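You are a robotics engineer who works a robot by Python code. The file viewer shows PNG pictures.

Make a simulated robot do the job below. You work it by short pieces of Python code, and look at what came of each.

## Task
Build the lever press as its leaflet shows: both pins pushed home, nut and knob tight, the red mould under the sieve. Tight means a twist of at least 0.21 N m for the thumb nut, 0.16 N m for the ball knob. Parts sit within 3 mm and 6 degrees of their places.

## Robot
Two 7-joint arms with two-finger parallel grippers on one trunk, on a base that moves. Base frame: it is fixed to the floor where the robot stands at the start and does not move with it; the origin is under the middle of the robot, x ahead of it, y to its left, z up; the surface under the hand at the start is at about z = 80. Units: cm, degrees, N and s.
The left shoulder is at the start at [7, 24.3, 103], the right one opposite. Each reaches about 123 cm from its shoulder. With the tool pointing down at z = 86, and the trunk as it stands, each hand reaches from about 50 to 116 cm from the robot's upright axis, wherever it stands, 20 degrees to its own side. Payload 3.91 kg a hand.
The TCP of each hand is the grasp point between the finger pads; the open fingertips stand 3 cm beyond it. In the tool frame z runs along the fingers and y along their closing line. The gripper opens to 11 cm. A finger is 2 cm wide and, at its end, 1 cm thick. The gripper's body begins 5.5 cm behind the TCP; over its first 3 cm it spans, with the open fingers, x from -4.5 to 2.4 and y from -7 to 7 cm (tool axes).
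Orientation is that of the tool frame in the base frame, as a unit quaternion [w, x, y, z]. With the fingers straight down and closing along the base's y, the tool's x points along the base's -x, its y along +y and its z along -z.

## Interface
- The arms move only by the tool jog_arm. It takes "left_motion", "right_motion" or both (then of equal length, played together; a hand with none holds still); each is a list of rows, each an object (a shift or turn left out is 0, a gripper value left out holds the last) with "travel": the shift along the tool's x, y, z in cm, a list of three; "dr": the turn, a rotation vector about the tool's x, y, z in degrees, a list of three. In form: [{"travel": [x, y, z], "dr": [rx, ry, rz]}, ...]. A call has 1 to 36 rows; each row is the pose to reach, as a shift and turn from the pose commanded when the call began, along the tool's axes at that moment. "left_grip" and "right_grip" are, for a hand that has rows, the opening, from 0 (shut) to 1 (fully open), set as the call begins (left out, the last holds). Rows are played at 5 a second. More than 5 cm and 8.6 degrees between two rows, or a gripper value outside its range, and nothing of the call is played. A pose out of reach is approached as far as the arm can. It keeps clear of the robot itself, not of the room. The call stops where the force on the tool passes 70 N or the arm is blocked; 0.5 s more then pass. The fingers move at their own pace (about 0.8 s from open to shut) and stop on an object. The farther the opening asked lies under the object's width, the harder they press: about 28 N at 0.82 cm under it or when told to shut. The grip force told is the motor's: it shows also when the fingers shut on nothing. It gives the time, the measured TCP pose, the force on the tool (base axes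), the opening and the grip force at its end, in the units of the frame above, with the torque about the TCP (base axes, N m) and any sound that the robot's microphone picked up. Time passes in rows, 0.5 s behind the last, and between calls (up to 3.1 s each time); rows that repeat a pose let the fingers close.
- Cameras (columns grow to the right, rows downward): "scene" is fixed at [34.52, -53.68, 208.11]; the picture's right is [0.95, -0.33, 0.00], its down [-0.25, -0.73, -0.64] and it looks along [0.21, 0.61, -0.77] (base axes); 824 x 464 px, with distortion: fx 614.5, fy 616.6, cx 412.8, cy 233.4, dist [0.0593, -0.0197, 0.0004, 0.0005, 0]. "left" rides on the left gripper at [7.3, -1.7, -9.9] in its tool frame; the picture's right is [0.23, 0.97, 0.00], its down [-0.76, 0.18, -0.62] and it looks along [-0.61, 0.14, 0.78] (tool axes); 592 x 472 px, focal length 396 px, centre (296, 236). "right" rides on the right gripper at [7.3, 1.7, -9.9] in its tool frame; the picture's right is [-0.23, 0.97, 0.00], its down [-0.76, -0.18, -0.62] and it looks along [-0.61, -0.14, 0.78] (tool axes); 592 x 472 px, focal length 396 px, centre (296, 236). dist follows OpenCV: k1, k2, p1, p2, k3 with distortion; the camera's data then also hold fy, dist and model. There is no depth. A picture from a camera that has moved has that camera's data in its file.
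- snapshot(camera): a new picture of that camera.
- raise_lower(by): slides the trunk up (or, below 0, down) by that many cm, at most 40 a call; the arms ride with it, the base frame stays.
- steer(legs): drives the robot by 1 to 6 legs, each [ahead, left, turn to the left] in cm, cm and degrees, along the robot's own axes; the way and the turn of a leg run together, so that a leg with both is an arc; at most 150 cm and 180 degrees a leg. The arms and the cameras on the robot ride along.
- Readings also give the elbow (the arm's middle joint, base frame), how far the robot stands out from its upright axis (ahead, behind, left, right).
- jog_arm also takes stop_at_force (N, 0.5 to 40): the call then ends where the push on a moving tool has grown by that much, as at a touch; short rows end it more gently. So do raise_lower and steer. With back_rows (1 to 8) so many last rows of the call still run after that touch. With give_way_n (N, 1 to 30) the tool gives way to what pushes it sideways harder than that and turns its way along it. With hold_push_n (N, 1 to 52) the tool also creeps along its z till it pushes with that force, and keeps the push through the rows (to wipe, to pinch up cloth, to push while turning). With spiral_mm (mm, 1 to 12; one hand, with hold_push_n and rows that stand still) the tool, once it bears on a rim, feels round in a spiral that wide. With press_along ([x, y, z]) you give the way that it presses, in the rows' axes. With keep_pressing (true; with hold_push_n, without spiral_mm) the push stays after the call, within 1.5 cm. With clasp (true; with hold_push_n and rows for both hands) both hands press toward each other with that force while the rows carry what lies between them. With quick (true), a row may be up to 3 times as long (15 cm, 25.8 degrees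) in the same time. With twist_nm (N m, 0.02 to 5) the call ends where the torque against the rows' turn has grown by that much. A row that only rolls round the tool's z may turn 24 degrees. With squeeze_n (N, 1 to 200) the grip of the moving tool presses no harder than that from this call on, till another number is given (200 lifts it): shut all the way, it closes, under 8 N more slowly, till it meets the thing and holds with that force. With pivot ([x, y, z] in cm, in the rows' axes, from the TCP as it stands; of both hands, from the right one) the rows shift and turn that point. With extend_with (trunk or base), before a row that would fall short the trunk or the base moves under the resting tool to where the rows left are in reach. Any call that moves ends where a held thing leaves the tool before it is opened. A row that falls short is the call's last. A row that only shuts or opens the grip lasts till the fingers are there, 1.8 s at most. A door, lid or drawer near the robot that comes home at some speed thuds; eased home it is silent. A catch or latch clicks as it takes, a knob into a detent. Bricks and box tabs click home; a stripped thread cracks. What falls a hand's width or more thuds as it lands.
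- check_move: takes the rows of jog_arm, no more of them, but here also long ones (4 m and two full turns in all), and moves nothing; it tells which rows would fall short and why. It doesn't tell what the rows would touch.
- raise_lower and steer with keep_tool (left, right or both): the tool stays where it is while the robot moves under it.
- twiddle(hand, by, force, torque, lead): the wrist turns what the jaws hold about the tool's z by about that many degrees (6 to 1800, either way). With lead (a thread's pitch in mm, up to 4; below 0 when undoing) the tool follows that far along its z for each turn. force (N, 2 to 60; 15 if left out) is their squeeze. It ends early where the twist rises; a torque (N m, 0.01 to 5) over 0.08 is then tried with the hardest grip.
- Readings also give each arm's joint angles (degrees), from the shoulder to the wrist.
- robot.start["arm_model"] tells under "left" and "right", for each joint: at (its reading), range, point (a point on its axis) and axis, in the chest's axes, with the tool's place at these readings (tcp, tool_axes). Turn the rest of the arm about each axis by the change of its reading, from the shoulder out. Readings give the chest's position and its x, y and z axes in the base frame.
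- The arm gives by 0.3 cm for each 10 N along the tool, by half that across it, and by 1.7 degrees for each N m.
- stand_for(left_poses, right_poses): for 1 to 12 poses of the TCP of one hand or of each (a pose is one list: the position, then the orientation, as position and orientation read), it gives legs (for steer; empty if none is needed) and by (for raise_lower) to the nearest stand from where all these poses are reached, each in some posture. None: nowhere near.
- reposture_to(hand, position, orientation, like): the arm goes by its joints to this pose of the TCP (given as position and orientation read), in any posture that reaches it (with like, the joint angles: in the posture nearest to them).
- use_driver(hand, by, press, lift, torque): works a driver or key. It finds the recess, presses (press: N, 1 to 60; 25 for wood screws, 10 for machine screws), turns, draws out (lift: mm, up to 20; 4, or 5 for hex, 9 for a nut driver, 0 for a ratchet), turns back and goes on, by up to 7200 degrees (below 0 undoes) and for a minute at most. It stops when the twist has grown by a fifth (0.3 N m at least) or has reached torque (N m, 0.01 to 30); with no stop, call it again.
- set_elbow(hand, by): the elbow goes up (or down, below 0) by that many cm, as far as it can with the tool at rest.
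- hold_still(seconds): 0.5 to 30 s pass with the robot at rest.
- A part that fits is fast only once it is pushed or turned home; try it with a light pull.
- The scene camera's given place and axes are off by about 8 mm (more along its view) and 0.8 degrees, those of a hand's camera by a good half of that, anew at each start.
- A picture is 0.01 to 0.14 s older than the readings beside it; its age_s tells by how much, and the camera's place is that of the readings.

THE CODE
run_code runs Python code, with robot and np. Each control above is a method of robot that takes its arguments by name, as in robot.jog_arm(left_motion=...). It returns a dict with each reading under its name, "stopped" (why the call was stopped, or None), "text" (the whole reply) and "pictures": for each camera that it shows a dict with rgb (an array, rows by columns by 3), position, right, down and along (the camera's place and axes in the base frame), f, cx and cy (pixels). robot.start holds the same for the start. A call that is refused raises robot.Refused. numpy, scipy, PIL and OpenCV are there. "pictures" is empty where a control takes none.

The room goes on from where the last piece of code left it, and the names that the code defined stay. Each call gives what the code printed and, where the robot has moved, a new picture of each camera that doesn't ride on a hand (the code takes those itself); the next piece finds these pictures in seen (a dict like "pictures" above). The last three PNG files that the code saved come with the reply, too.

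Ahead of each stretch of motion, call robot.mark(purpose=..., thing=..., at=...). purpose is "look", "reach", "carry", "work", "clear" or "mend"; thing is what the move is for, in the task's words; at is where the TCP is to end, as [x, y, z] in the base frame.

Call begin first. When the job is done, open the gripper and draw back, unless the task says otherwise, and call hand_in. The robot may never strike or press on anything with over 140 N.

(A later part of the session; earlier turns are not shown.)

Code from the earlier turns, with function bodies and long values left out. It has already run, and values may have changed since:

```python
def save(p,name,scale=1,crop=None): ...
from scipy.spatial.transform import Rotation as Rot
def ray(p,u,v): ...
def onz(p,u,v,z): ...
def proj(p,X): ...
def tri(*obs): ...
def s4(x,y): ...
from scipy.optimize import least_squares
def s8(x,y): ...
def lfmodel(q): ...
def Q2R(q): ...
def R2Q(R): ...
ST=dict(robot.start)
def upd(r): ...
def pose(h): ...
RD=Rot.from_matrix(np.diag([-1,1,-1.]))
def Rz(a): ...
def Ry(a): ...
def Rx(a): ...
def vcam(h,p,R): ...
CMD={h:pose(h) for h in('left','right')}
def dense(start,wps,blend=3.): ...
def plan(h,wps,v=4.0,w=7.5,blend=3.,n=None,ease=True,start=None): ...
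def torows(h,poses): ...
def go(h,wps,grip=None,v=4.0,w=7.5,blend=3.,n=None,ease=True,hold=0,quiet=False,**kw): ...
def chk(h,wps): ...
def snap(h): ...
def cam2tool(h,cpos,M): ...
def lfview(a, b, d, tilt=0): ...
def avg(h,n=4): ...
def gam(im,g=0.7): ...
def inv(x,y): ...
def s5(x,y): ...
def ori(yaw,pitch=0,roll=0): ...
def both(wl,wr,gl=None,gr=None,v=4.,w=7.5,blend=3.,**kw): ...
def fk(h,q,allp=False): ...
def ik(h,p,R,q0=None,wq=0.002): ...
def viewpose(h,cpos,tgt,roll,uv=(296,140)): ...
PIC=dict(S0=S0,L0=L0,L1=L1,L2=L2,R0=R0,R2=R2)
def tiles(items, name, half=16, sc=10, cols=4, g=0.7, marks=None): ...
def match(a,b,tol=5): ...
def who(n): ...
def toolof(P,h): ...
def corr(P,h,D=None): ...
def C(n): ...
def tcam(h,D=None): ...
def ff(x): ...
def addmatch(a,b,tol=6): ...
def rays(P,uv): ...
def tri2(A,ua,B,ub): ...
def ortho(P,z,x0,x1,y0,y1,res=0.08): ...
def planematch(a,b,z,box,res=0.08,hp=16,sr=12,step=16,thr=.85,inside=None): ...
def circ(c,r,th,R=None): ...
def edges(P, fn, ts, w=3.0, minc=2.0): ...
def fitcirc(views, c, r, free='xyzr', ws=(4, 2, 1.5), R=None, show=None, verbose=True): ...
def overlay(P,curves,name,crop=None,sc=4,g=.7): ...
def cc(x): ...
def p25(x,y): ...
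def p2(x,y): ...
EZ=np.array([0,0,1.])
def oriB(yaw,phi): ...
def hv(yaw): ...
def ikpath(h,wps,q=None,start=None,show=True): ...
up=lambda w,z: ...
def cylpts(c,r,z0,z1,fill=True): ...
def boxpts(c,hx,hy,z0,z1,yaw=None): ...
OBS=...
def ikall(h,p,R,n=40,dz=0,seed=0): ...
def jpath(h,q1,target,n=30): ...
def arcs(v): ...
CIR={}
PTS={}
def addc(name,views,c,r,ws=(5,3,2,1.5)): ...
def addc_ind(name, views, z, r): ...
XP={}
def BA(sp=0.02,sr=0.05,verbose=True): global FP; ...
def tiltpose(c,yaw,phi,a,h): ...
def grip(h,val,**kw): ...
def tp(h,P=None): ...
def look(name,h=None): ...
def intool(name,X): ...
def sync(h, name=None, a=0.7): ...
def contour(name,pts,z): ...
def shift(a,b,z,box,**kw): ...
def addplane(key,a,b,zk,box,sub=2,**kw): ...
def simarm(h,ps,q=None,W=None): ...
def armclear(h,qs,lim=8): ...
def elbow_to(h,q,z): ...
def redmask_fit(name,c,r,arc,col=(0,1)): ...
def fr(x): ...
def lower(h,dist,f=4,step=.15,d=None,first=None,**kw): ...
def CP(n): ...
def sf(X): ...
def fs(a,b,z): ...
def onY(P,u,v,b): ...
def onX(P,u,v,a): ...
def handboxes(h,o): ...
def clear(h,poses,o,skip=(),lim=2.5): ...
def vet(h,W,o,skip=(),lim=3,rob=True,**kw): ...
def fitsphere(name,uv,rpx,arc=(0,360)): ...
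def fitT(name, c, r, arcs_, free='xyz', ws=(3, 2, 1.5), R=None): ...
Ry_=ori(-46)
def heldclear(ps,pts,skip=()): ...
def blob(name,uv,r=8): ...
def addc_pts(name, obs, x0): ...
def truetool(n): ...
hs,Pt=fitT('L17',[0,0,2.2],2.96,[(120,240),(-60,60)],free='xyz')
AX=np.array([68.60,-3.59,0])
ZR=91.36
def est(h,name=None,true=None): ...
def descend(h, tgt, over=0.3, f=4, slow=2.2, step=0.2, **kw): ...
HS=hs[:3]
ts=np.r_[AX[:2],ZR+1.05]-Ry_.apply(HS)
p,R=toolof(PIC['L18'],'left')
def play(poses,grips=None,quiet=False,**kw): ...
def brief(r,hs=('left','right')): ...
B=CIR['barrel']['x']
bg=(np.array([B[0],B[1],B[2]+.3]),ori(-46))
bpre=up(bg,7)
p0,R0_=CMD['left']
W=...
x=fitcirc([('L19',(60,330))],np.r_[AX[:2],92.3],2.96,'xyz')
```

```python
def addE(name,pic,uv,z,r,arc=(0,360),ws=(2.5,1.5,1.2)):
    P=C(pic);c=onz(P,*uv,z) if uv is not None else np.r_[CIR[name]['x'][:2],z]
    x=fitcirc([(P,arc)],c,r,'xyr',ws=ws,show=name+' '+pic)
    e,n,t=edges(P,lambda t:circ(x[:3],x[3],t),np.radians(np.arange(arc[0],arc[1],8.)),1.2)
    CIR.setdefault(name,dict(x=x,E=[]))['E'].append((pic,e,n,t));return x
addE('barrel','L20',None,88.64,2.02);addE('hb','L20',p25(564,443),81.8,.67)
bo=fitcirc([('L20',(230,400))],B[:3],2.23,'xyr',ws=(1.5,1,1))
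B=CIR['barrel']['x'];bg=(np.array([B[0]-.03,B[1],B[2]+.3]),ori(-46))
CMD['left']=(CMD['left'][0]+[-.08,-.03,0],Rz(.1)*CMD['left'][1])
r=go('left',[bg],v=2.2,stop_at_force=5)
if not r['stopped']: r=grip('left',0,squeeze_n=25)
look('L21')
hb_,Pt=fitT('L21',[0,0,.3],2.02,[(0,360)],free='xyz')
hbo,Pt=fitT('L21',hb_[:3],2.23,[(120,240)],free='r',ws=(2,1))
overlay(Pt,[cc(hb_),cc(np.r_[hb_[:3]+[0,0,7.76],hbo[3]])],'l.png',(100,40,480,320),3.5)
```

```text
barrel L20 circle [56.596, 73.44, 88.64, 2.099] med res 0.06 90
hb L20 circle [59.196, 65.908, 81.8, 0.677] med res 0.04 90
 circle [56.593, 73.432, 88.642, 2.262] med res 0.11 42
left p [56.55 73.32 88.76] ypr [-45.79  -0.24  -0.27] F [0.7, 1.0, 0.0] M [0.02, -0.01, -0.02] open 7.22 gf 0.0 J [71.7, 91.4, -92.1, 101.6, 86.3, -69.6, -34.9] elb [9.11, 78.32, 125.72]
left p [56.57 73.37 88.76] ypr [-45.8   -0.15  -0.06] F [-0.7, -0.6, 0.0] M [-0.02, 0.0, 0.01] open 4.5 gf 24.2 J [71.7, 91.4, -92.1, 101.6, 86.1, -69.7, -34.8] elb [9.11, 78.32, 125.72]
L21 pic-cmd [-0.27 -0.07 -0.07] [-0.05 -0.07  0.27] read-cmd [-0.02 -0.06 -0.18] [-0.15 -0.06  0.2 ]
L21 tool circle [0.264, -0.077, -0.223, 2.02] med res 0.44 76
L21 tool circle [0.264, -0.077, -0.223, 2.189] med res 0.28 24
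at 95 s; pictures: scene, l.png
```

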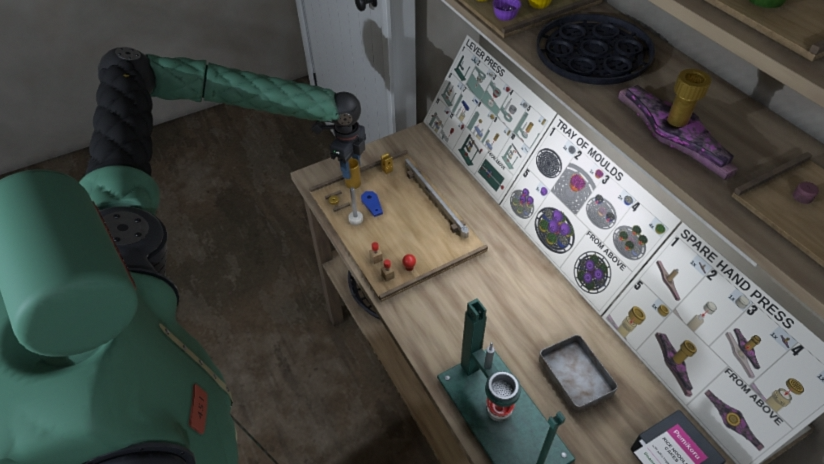

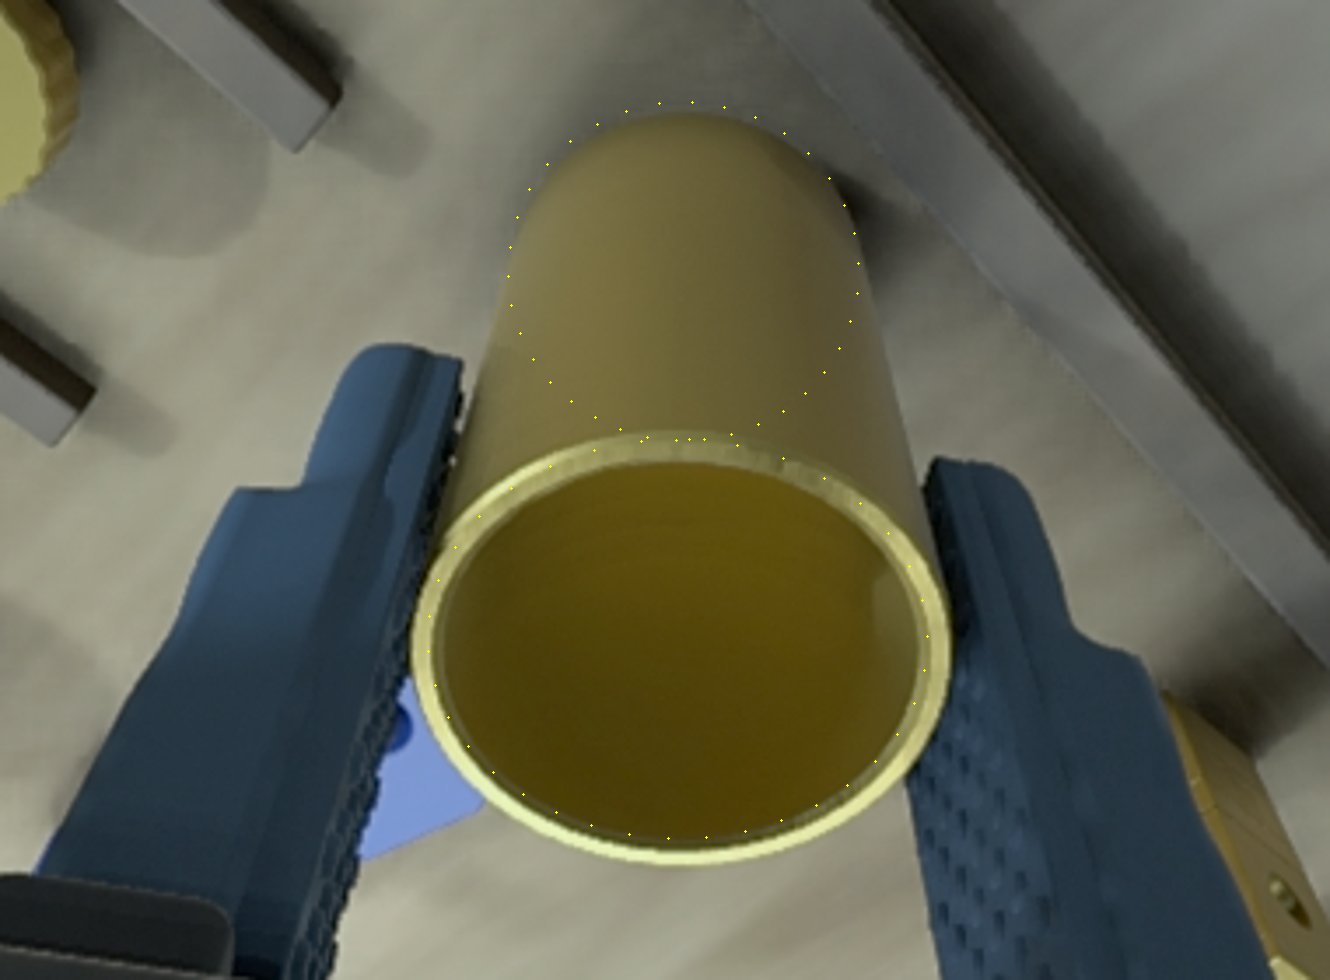

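```python
def cpx(pts,crop,sc): return [(crop[0]+x/sc-.5+.5/sc,crop[1]+y/sc-.5+.5/sc) for x,y in pts]
def initcirc(P,px,r,z0,R=None):
    f=lambda x:np.linalg.norm(np.array([onz(P,*q,x[2]) for q in px])[:,:2]-x[:2],axis=1)-r
    return least_squares(f,np.r_[np.mean([onz(P,*q,z0) for q in px],0)[:2],z0]).x
c0=initcirc(Pt,cpx([(410,650),(951,660),(680,430),(680,866),(480,497),(880,497)],(100,40),3.5),2.27,.1);print(c0)
hb_,Pt=fitT('L21',c0,2.27,[(0,360)],free='xyz',ws=(1.5,1,1))
bb,Pt=fitT('L21',hb_[:3]+[0,0,7.8],2.2,[(-60,60)],free='z',ws=(2,1))
overlay(Pt,[cc(hb_),cc(np.r_[hb_[:3]+[0,0,7.8],2.27])],'l.png',(100,40,480,320),3.5)
HB=hb_[:3];del OBS['barrel'];OBS['sieve']=cylpts(AX,2.96,91.3,92.3,False)
tb=np.r_[AX[:2],89.9+7.8]-Ry_.apply(HB);print(tb)
W=[up(bg,8),(np.array([64,56,102.]),Ry_),(np.array([75.5,20,105.]),Ry_),(np.array([76.5,5,105.5]),Ry_),(np.array([73,-3.2,104.5]),Ry_),(tb+EZ*5.8,Ry_),(tb+EZ*4.2,Ry_)]
ps=vet('left',W,4.5,lim=4,blend=2.5,rob=False);heldclear(ps,cylpts((0,0),2.3,0,8),('table',))
```

```text
[ 0.01  0.01 -0.06]
L21 tool circle [-0.009, 0.01, -0.018, 2.27] med res 0.2 76
L21 tool circle [-0.009, 0.01, 8.142, 2.2] med res 0.13 26
[68.59 -3.59 97.68]
clear 26 {'stud': (2.94, 'f+t', 25)}
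arm {} end q [ 82.  26. -86. 108.  83. -93.  35.] elbow [ 57.  45. 120.]
held {'plate': (np.float64(3.42), 0), 'ring': (np.float64(3.04), 25), 'stud': (np.float64(2.37), 25), 'sieve': (np.float64(1.71), 25)}
at 95 s; pictures: l.png
```

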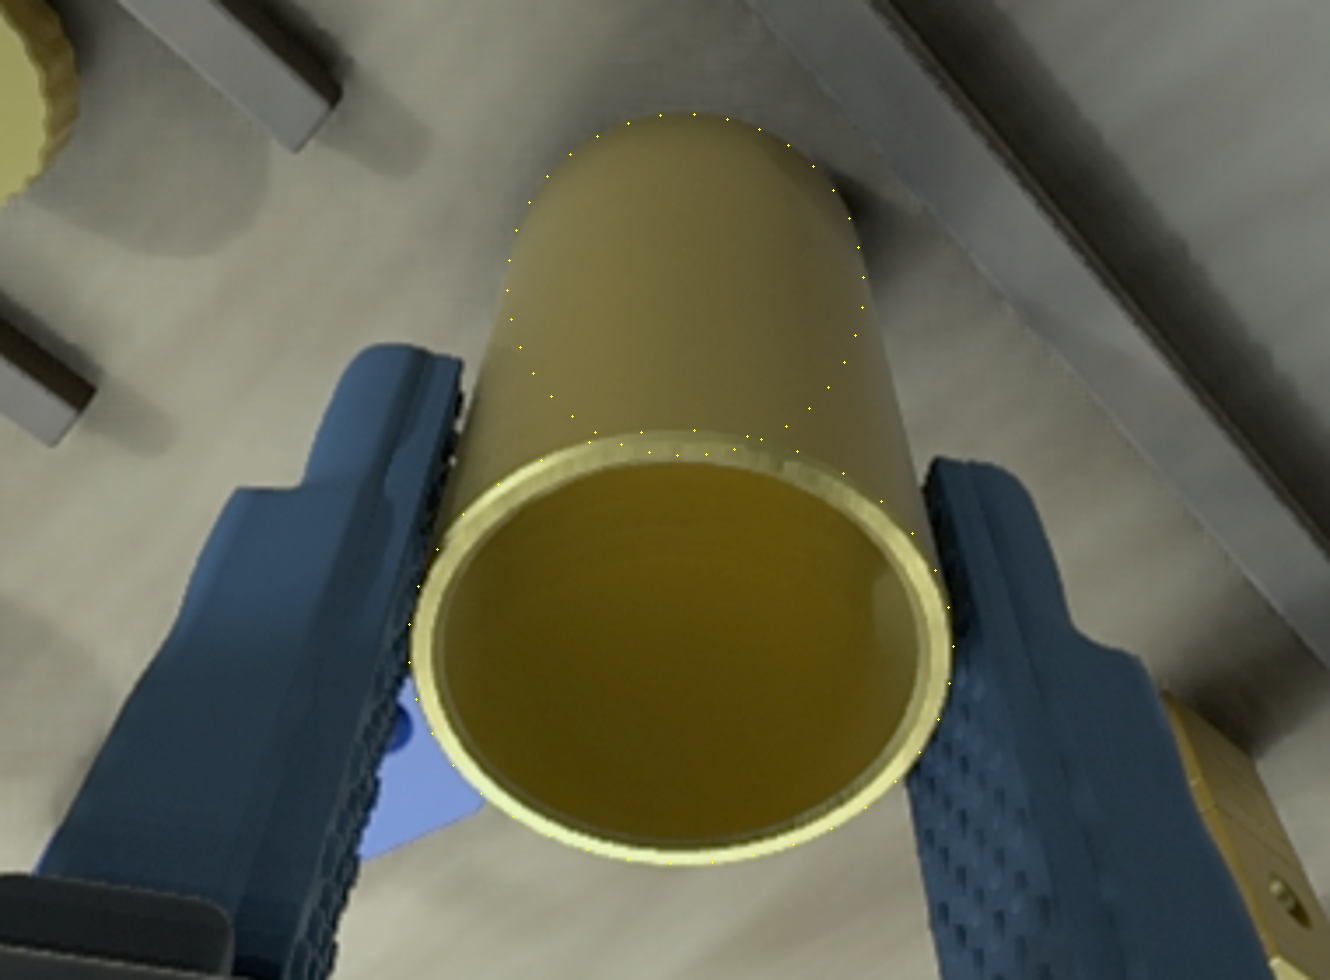

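```python
robot.mark(purpose='carry',thing='brass barrel into the sieve',at=[float(a) for a in tb])
r=go('left',W,v=4.3,blend=2.5)
look('L22');look('R13')
p,R=toolof(PIC['L22'],'left');hb2,Pt=fitT('L22',HB,2.27,[(0,360)],free='xyz',ws=(1.5,1,1))
xb=p+R.apply(hb2[:3]+[0,0,7.8]);print('bottom',xb)
xs=fitcirc([('L22',(50,220))],np.r_[AX[:2],92.28],2.96,'xy',ws=(4,2,1.5))
xs2=fitcirc([('L22',(50,220))],xs[:3],2.96,'xyz',ws=(1.5,1.2))
overlay('L22',[cc(xs),cc(np.r_[xb,2.27])],'l.png',(100,0,560,320),3)
```

```text
left p [ 68.73  -3.76 101.89] ypr [-46.16  -0.07  -0.47] F [0.3, 0.4, -3.5] M [0.0, 0.01, 0.01] open 4.5 gf 24.0 J [81.6, 26.9, -86.1, 108.5, 82.7, -92.1, 35.1] elb [56.38, 45.34, 119.7]
L22 pic-cmd [ 0.01 -0.06  0.04] [-0.13 -0.   -0.2 ] read-cmd [ 0.14 -0.17  0.01] [-0.38  0.28 -0.16]
R13 pic-cmd [ 0.11 -0.27 -0.  ] [ 0.03  0.33 -0.14] read-cmd [ 0.03 -0.2   0.08] [ 0.01  0.22 -0.11]
L22 tool circle [-0.006, 0.005, -0.03, 2.27] med res 0.12 88
bottom [68.6  -3.66 94.15]
 circle [68.59, -3.619, 92.28, 2.96] med res 0.08 42
 circle [68.576, -3.613, 92.361, 2.96] med res 0.05 42
at 101 s; pictures: scene, l.png
```

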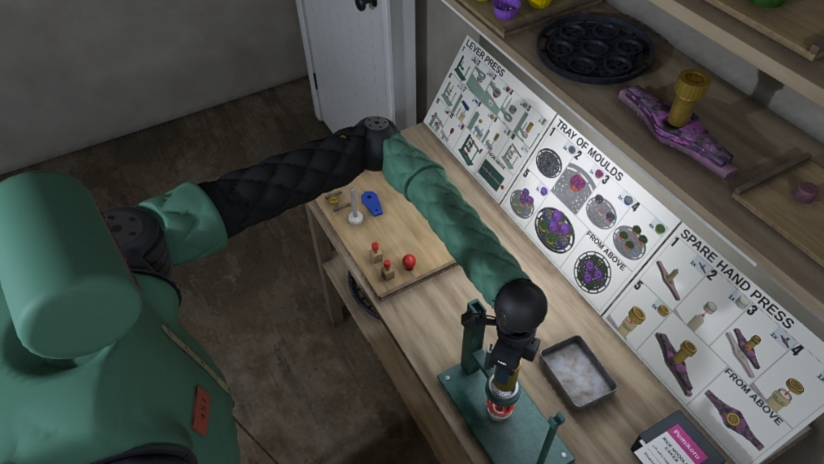

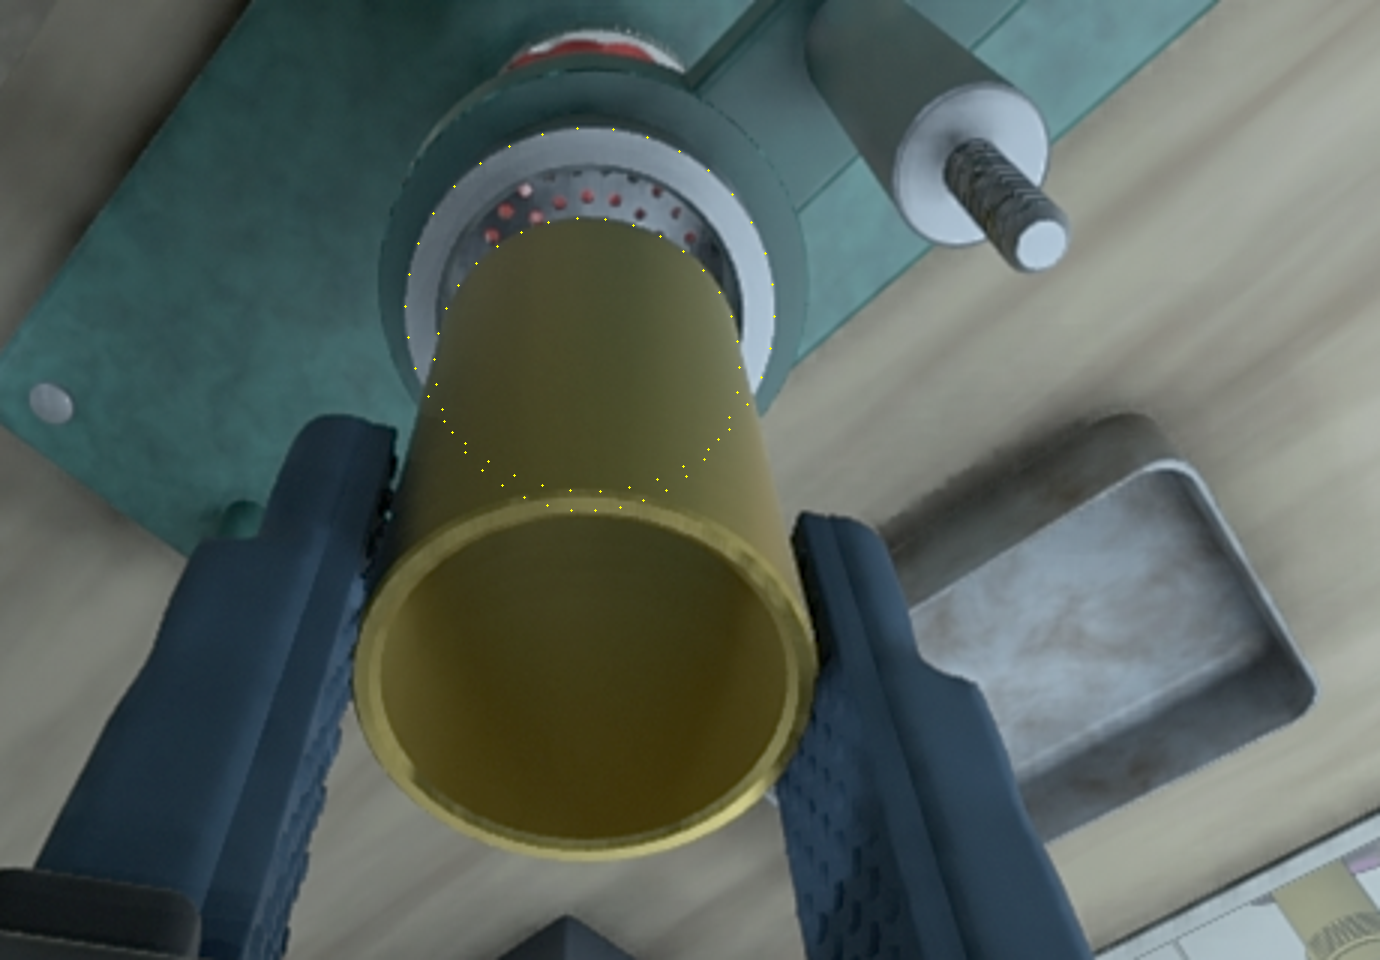

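```python
r=descend('left',(tb+[-.01,.03,0],Ry_),over=.4,f=7,slow=2.6,step=.25)
look('L23');look('R14')
p,R=toolof(PIC['L23'],'left');print(p)
overlay('L23',[cc(np.r_[p+R.apply(HB),2.27])],'l.png',(100,0,592,320),2.5)
overlay('R14',[cc(np.r_[p+R.apply(HB),2.27])],'r.png',(250,40,470,220),5)
```

```text
STOPPED: stopped in row 16 (left hand): the force on the tool changed by as much as was asked; the commanded pose now lies on the row's line, as far along as the tool got
left p [68.59 -3.54 98.08] ypr [-46.16  -0.13  -0.32] F [1.2, -0.2, -0.3] M [0.02, -0.1, -0.02] open 4.5 gf 23.6 J [79.2, 26.9, -87.4, 108.0, 79.8, -90.4, 34.6] elb [55.97, 45.7, 117.62]
L23 pic-cmd [ 0.11 -0.01 -0.04] [-0.19  0.05 -0.37] read-cmd [0.01 0.02 0.05] [-0.32  0.13 -0.16]
R14 pic-cmd [ 0.13 -0.27 -0.02] [ 0.03  0.34 -0.13] read-cmd [ 0.05 -0.2   0.07] [ 0.01  0.22 -0.11]
[68.69 -3.57 97.99]
at 105 s; pictures: scene, l.png, r.png
```

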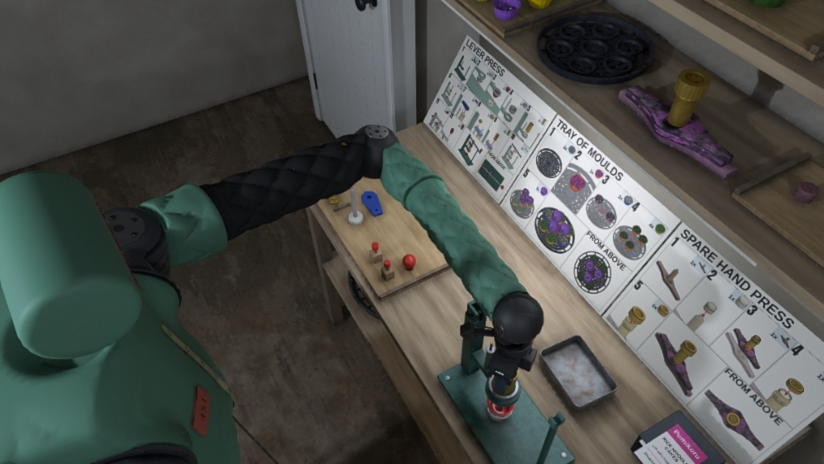

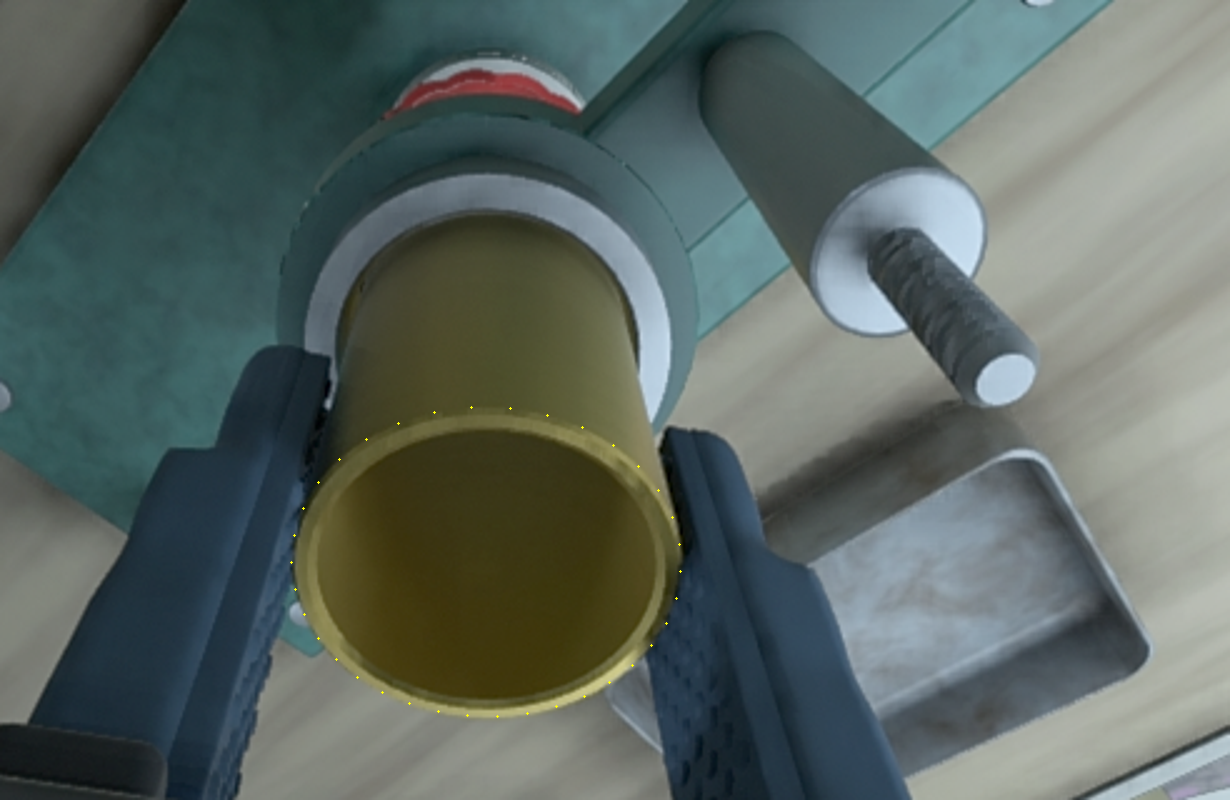

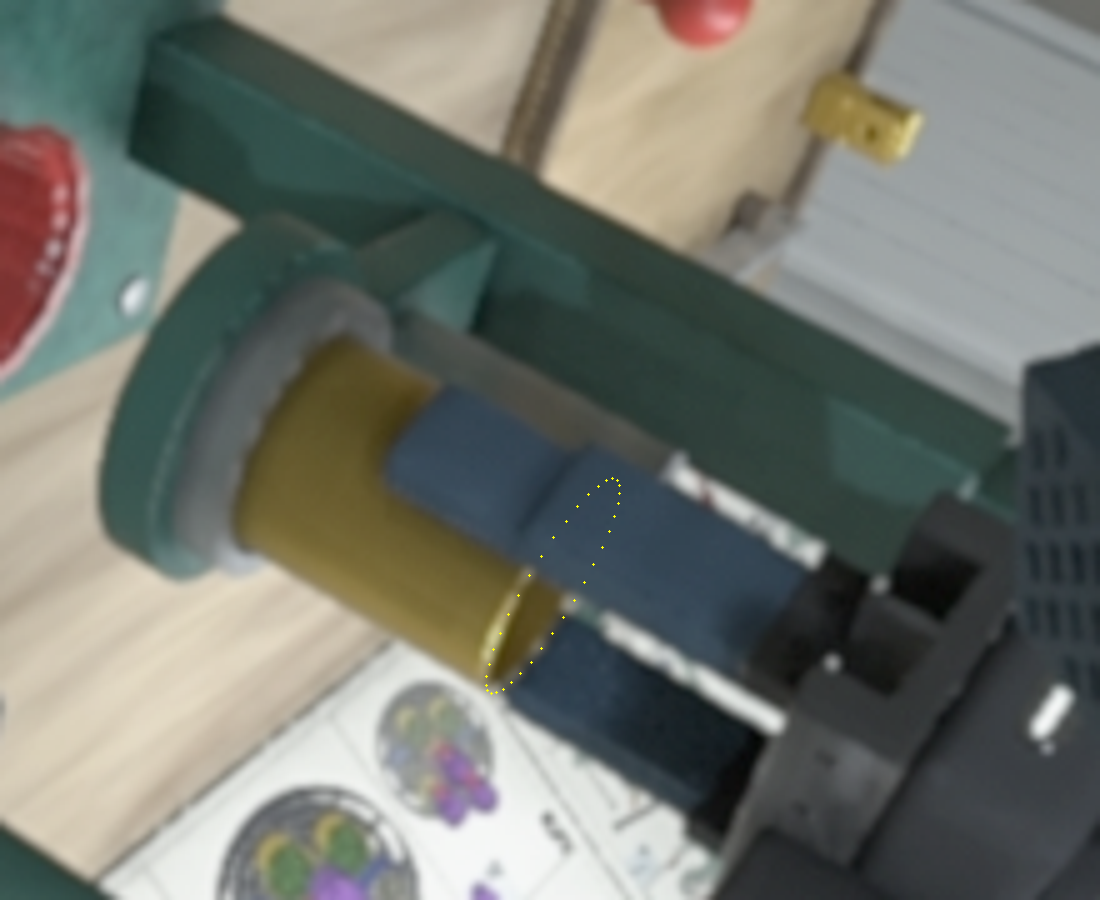

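```python
OBS['barrel']=cylpts(AX,2.27,92,98.05,False)
PL=XP['plgtop'];pg=(np.array([PL[0],PL[1],PL[2]+.25]),Ry_);ppre=up(pg,4.5)
p0,R0_=CMD['left']
robot.mark(purpose='clear',thing='brass barrel',at=[float(a) for a in p0+EZ*6])
r=play({'left':[CMD['left']]*2+plan('left',[(p0+EZ*5.5,Ry_)],v=3,ease=False)},{'left':.55})
look('L24')
xbar=fitcirc(['L24'],np.r_[AX[:2],98.05],2.27,'xyz',ws=(2.5,1.5,1))
overlay('L24',[cc(xbar)],'a.png',(170,20,530,240),3)
W=[(p0+EZ*8+[1,0,0],Ry_),(np.array([73.5,-.5,110.5]),Ry_),(np.array([72,14,110.5]),Ry_),(np.array([57,48,103.]),Ry_),(ppre[0]+EZ*2+[.3,-1.5,0],Ry_),ppre]
ps=vet('left',W,6,lim=4,v=4.5,rob=False)
```

```text
left p [ 68.71  -3.32 103.58] ypr [-46.26  -0.2   -0.17] F [-0.6, 0.7, -0.3] M [-0.01, -0.03, -0.01] open 6.07 gf 0.0 J [81.8, 27.0, -84.6, 108.8, 83.3, -93.6, 35.0] elb [56.36, 45.49, 120.22]
L24 pic-cmd [ 0.11  0.22 -0.05] [ 0.01 -0.01 -0.32] read-cmd [0.13 0.24 0.05] [-0.26 -0.02 -0.26]
 circle [68.732, -3.559, 97.776, 2.27] med res 0.07 90
clear 19 {'post': (1.73, 'f-t', 4), 'plunger': (2.96, 'f+t', 18)}
arm {} end q [ 73.  94. -85. 120.  85. -79. -19.] elbow [  7.  78. 128.]
at 107 s; pictures: scene, a.png
```

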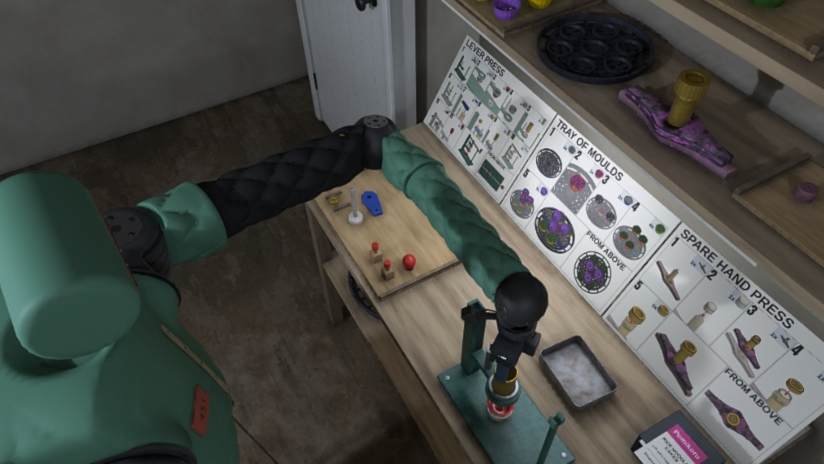

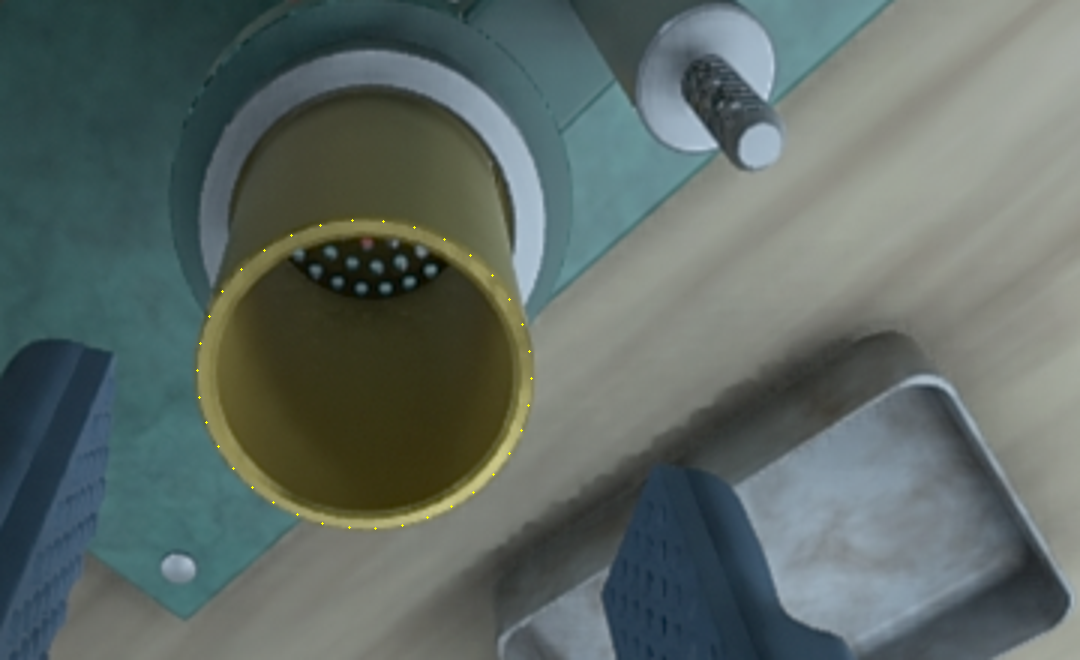

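```python
robot.mark(purpose='reach',thing='plunger',at=[float(a) for a in pg[0]])
r=go('left',W,v=4.5,grip=.4)
look('L25')
xt=fitcirc(['L25'],PL,.45,'xyr',ws=(4,2,1.5));xd=fitcirc([('L25',(60,120)),('L25',(150,230))],np.r_[PL[:2],82.6],1.95,'xyr',ws=(4,2,1.5))
overlay('L25',[cc(xt),cc(xd)],'l.png',(0,0,592,380),2.5)
```

```text
left p [53.51 59.33 97.61] ypr [-45.65   0.12  -0.3 ] F [1.1, 0.5, -0.4] M [-0.02, 0.03, -0.04] open 4.41 gf 0.1 J [69.7, 93.1, -82.0, 120.1, 84.7, -78.7, -18.1] elb [7.87, 78.35, 127.21]
L25 pic-cmd [-0.24 -0.12 -0.2 ] [-0.05  0.22  0.13] read-cmd [-0.07 -0.08 -0.24] [-0.12  0.3   0.35]
 circle [53.49, 59.366, 93.098, 0.44] med res 0.17 90
 circle [53.411, 59.358, 82.6, 1.883] med res 0.15 34
at 112 s; pictures: scene, l.png
```

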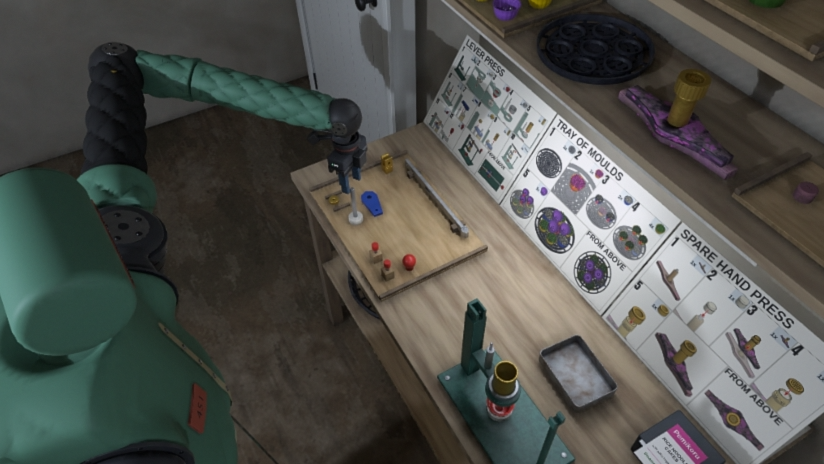

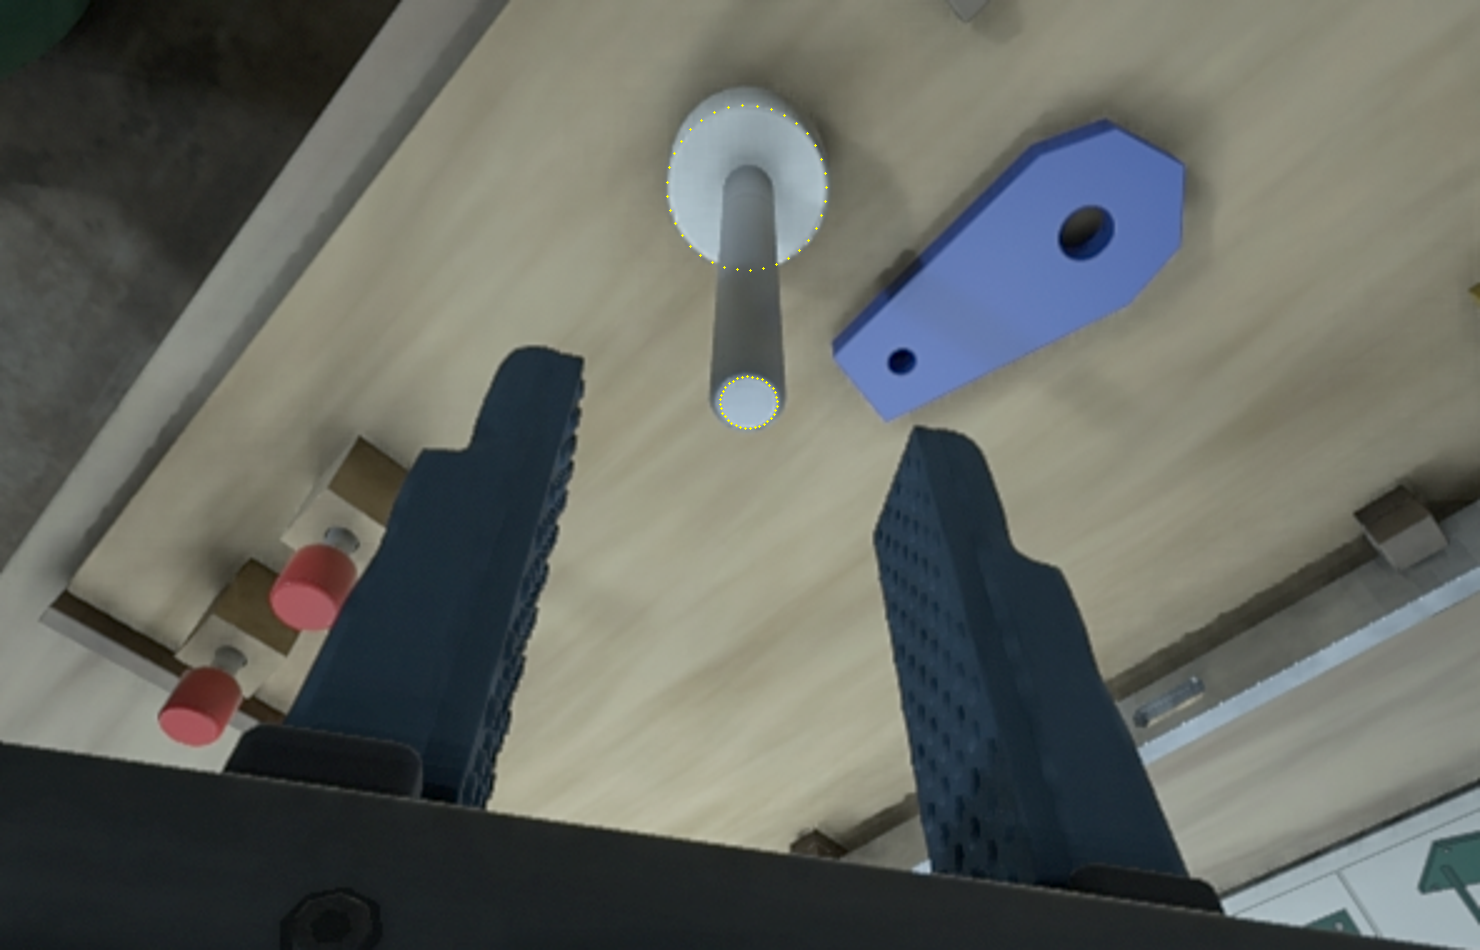

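```python
addE('hb','L25',p25(1086,233),81.8,.67);addE('hs','L25',p25(902,361),81.8,.38);PTS['plgtop'].append(('L25',*proj(C('L25'),xt[:3])))
CMD['left']=(CMD['left'][0]+[-.11,-.07,-.12],Rz(.1)*CMD['left'][1])
r=go('left',[pg],v=2.2,stop_at_force=5)
if not r['stopped']: r=grip('left',0,squeeze_n=200)
look('L26')
ht,Pt=fitT('L26',[0,0,.2],.44,[(0,360)],free='xyr',ws=(6,3,1.5))
hd,Pt=fitT('L26',[0,0,10.7],1.88,[(-120,120)],free='xyr',ws=(4,2,1.5))
overlay(Pt,[cc(ht),cc(hd),cc(np.r_[hd[:2],12.45,1.9])],'l.png',(170,20,430,320),3.5)
```

```text
hb L25 circle [59.085, 65.812, 81.8, 0.686] med res 0.05 90
hs L25 circle [59.669, 60.339, 81.8, 0.388] med res 0.03 90
left p [53.61 59.3  93.16] ypr [-46.26   0.08  -0.41] F [0.0, -0.2, -0.6] M [0.0, 0.0, -0.01] open 4.41 gf 0.0 J [66.6, 91.8, -83.8, 118.5, 82.3, -74.5, -18.4] elb [9.22, 78.29, 126.49]
left p [53.57 59.34 93.19] ypr [-46.26   0.03  -0.51] F [0.8, -0.2, -0.6] M [-0.03, -0.03, -0.03] open 1.1 gf 27.2 J [66.6, 91.8, -83.7, 118.5, 82.5, -74.5, -18.5] elb [9.22, 78.29, 126.49]
L26 pic-cmd [-0.01  0.01 -0.15] [-0.35  0.25 -0.39] read-cmd [-0.01 -0.07 -0.16] [-0.33  0.39 -0.26]
L26 tool circle [-0.044, 0.025, 0.2, 0.463] med res 0.23 90
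L26 tool circle [0.001, 0.022, 10.7, 1.894] med res 0.27 60
at 115 s; pictures: scene, l.png
```

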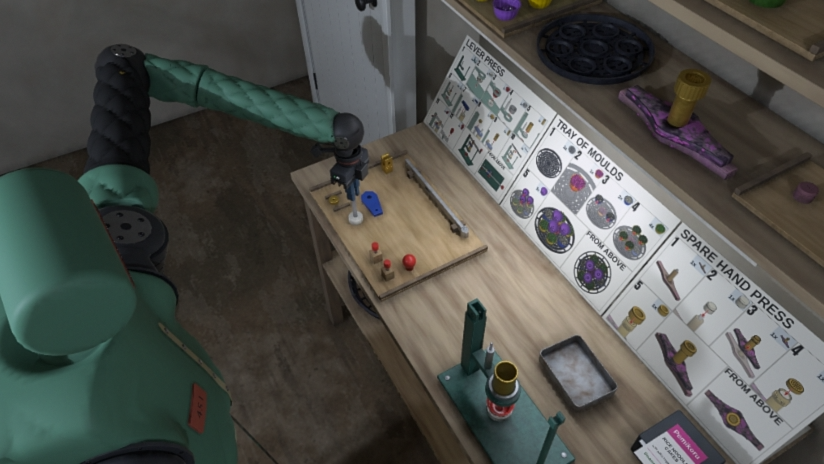

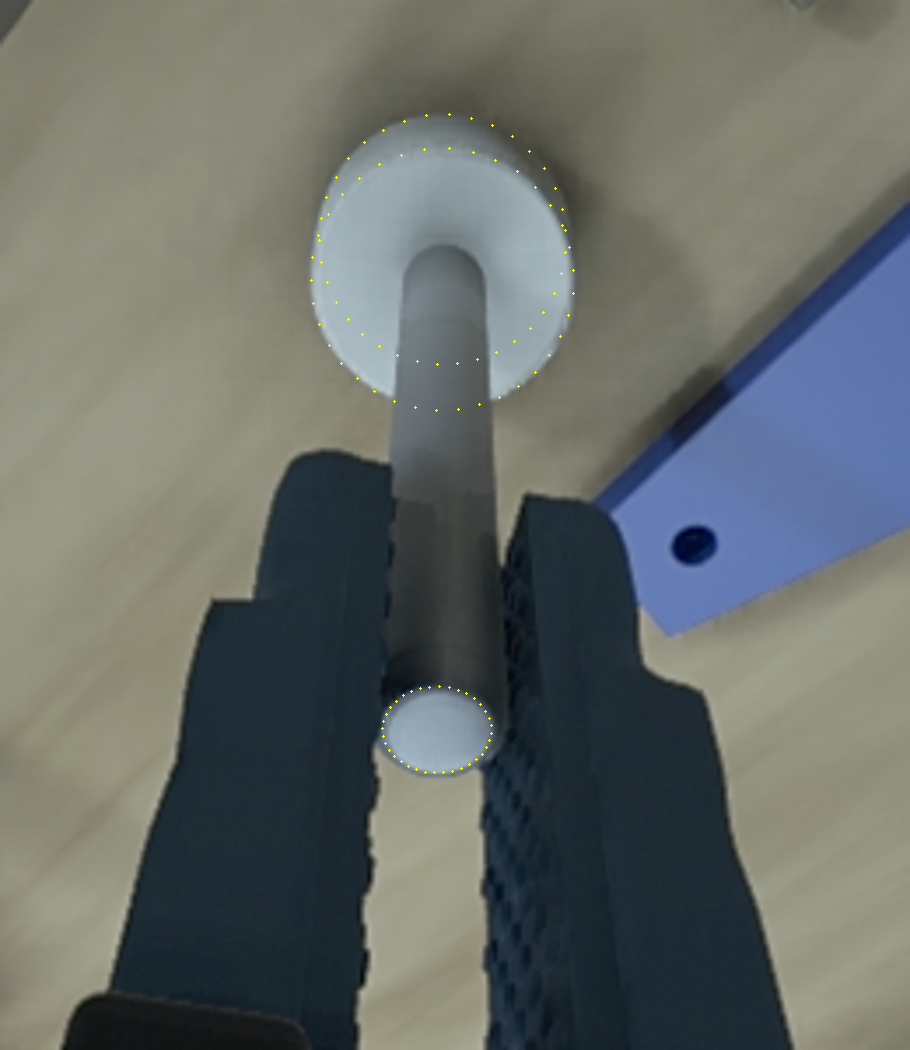

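```python
del OBS['plunger']
tpn=np.r_[AX[:2],90.2+12.35]
W=[up(pg,7),(np.array([66,48,106.]),Ry_),(np.array([75.5,20,112.]),Ry_),(np.array([76,5,113.5]),Ry_),(np.array([72.5,-3.4,113.5]),Ry_),(tpn+EZ*10.6,Ry_),(tpn+EZ*9.1,Ry_)]
ps=vet('left',W,1.1,lim=4,blend=2.,v=4.2);heldclear(ps,np.r_[cylpts((0,0),2,10.6,12.4),cylpts((0,0),.55,0,10.6)],('table',))
robot.mark(purpose='carry',thing='plunger into the barrel',at=[float(a) for a in tpn])
```

```text
clear 22 {}
arm {} end q [  84.   25.  -77.  108.   88. -101.   36.] elbow [ 57.  44. 122.]
every row is in reach
held {'plate': (np.float64(2.33), 0), 'stud': (np.float64(2.95), 21), 'barrel': (np.float64(1.23), 21)}
at 115 s; pictures: scene
```

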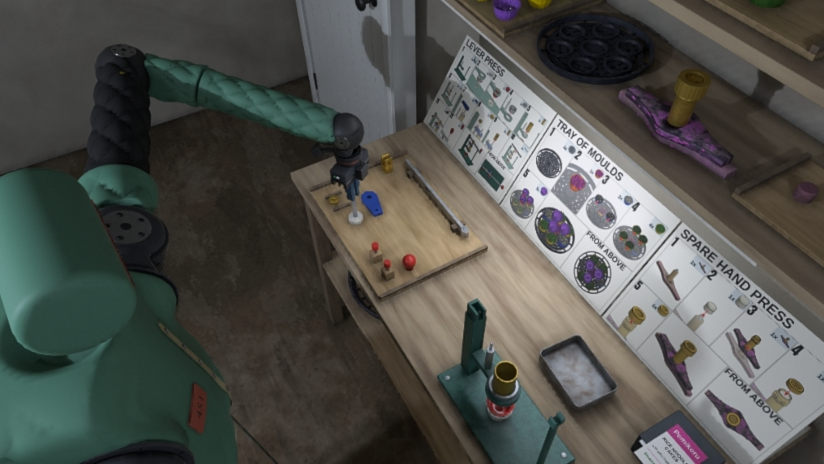

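```python
r=go('left',W,v=4.2,blend=2.)
look('L27');look('R15')
p,R=toolof(PIC['L27'],'left')
hd2,Pt=fitT('L27',hd[:3],hd[3],[(-120,120)],free='xy',ws=(2,1.5,1))
xb=p+R.apply([hd2[0],hd2[1],12.35]);print('bottom',xb)
xs=fitcirc([('L27',(50,220))],np.r_[AX[:2],97.95],2.27,'xy',ws=(3,1.5,1))
overlay('L27',[cc(xs),cc(np.r_[xb,1.93])],'l.png',(150,0,500,220),4)
overlay('R15',[cc(xs),cc(np.r_[xb,1.93])],'r.png',(300,80,470,220),6)
```

```text
left p [ 68.67  -3.36 111.76] ypr [-46.16   0.11  -0.04] F [-0.2, 0.5, -1.1] M [0.04, 0.0, -0.02] open 1.1 gf 28.6 J [86.7, 26.7, -81.3, 108.8, 89.2, -97.6, 35.6] elb [57.0, 44.93, 124.86]
L27 pic-cmd [0.08 0.29 0.07] [ 0.06  0.02 -0.38] read-cmd [0.07 0.23 0.11] [ 0.04  0.11 -0.16]
R15 pic-cmd [ 0.1  -0.26  0.01] [ 0.03  0.33 -0.14] read-cmd [ 0.19 -0.11  0.1 ] [-0.09  0.19 -0.13]
L27 tool circle [-0.023, 0.063, 10.7, 1.894] med res 0.22 57
bottom [68.73 -3.26 99.37]
 circle [68.657, -3.541, 97.95, 2.27] med res 0.25 41
at 120 s; pictures: scene, l.png, r.png
```

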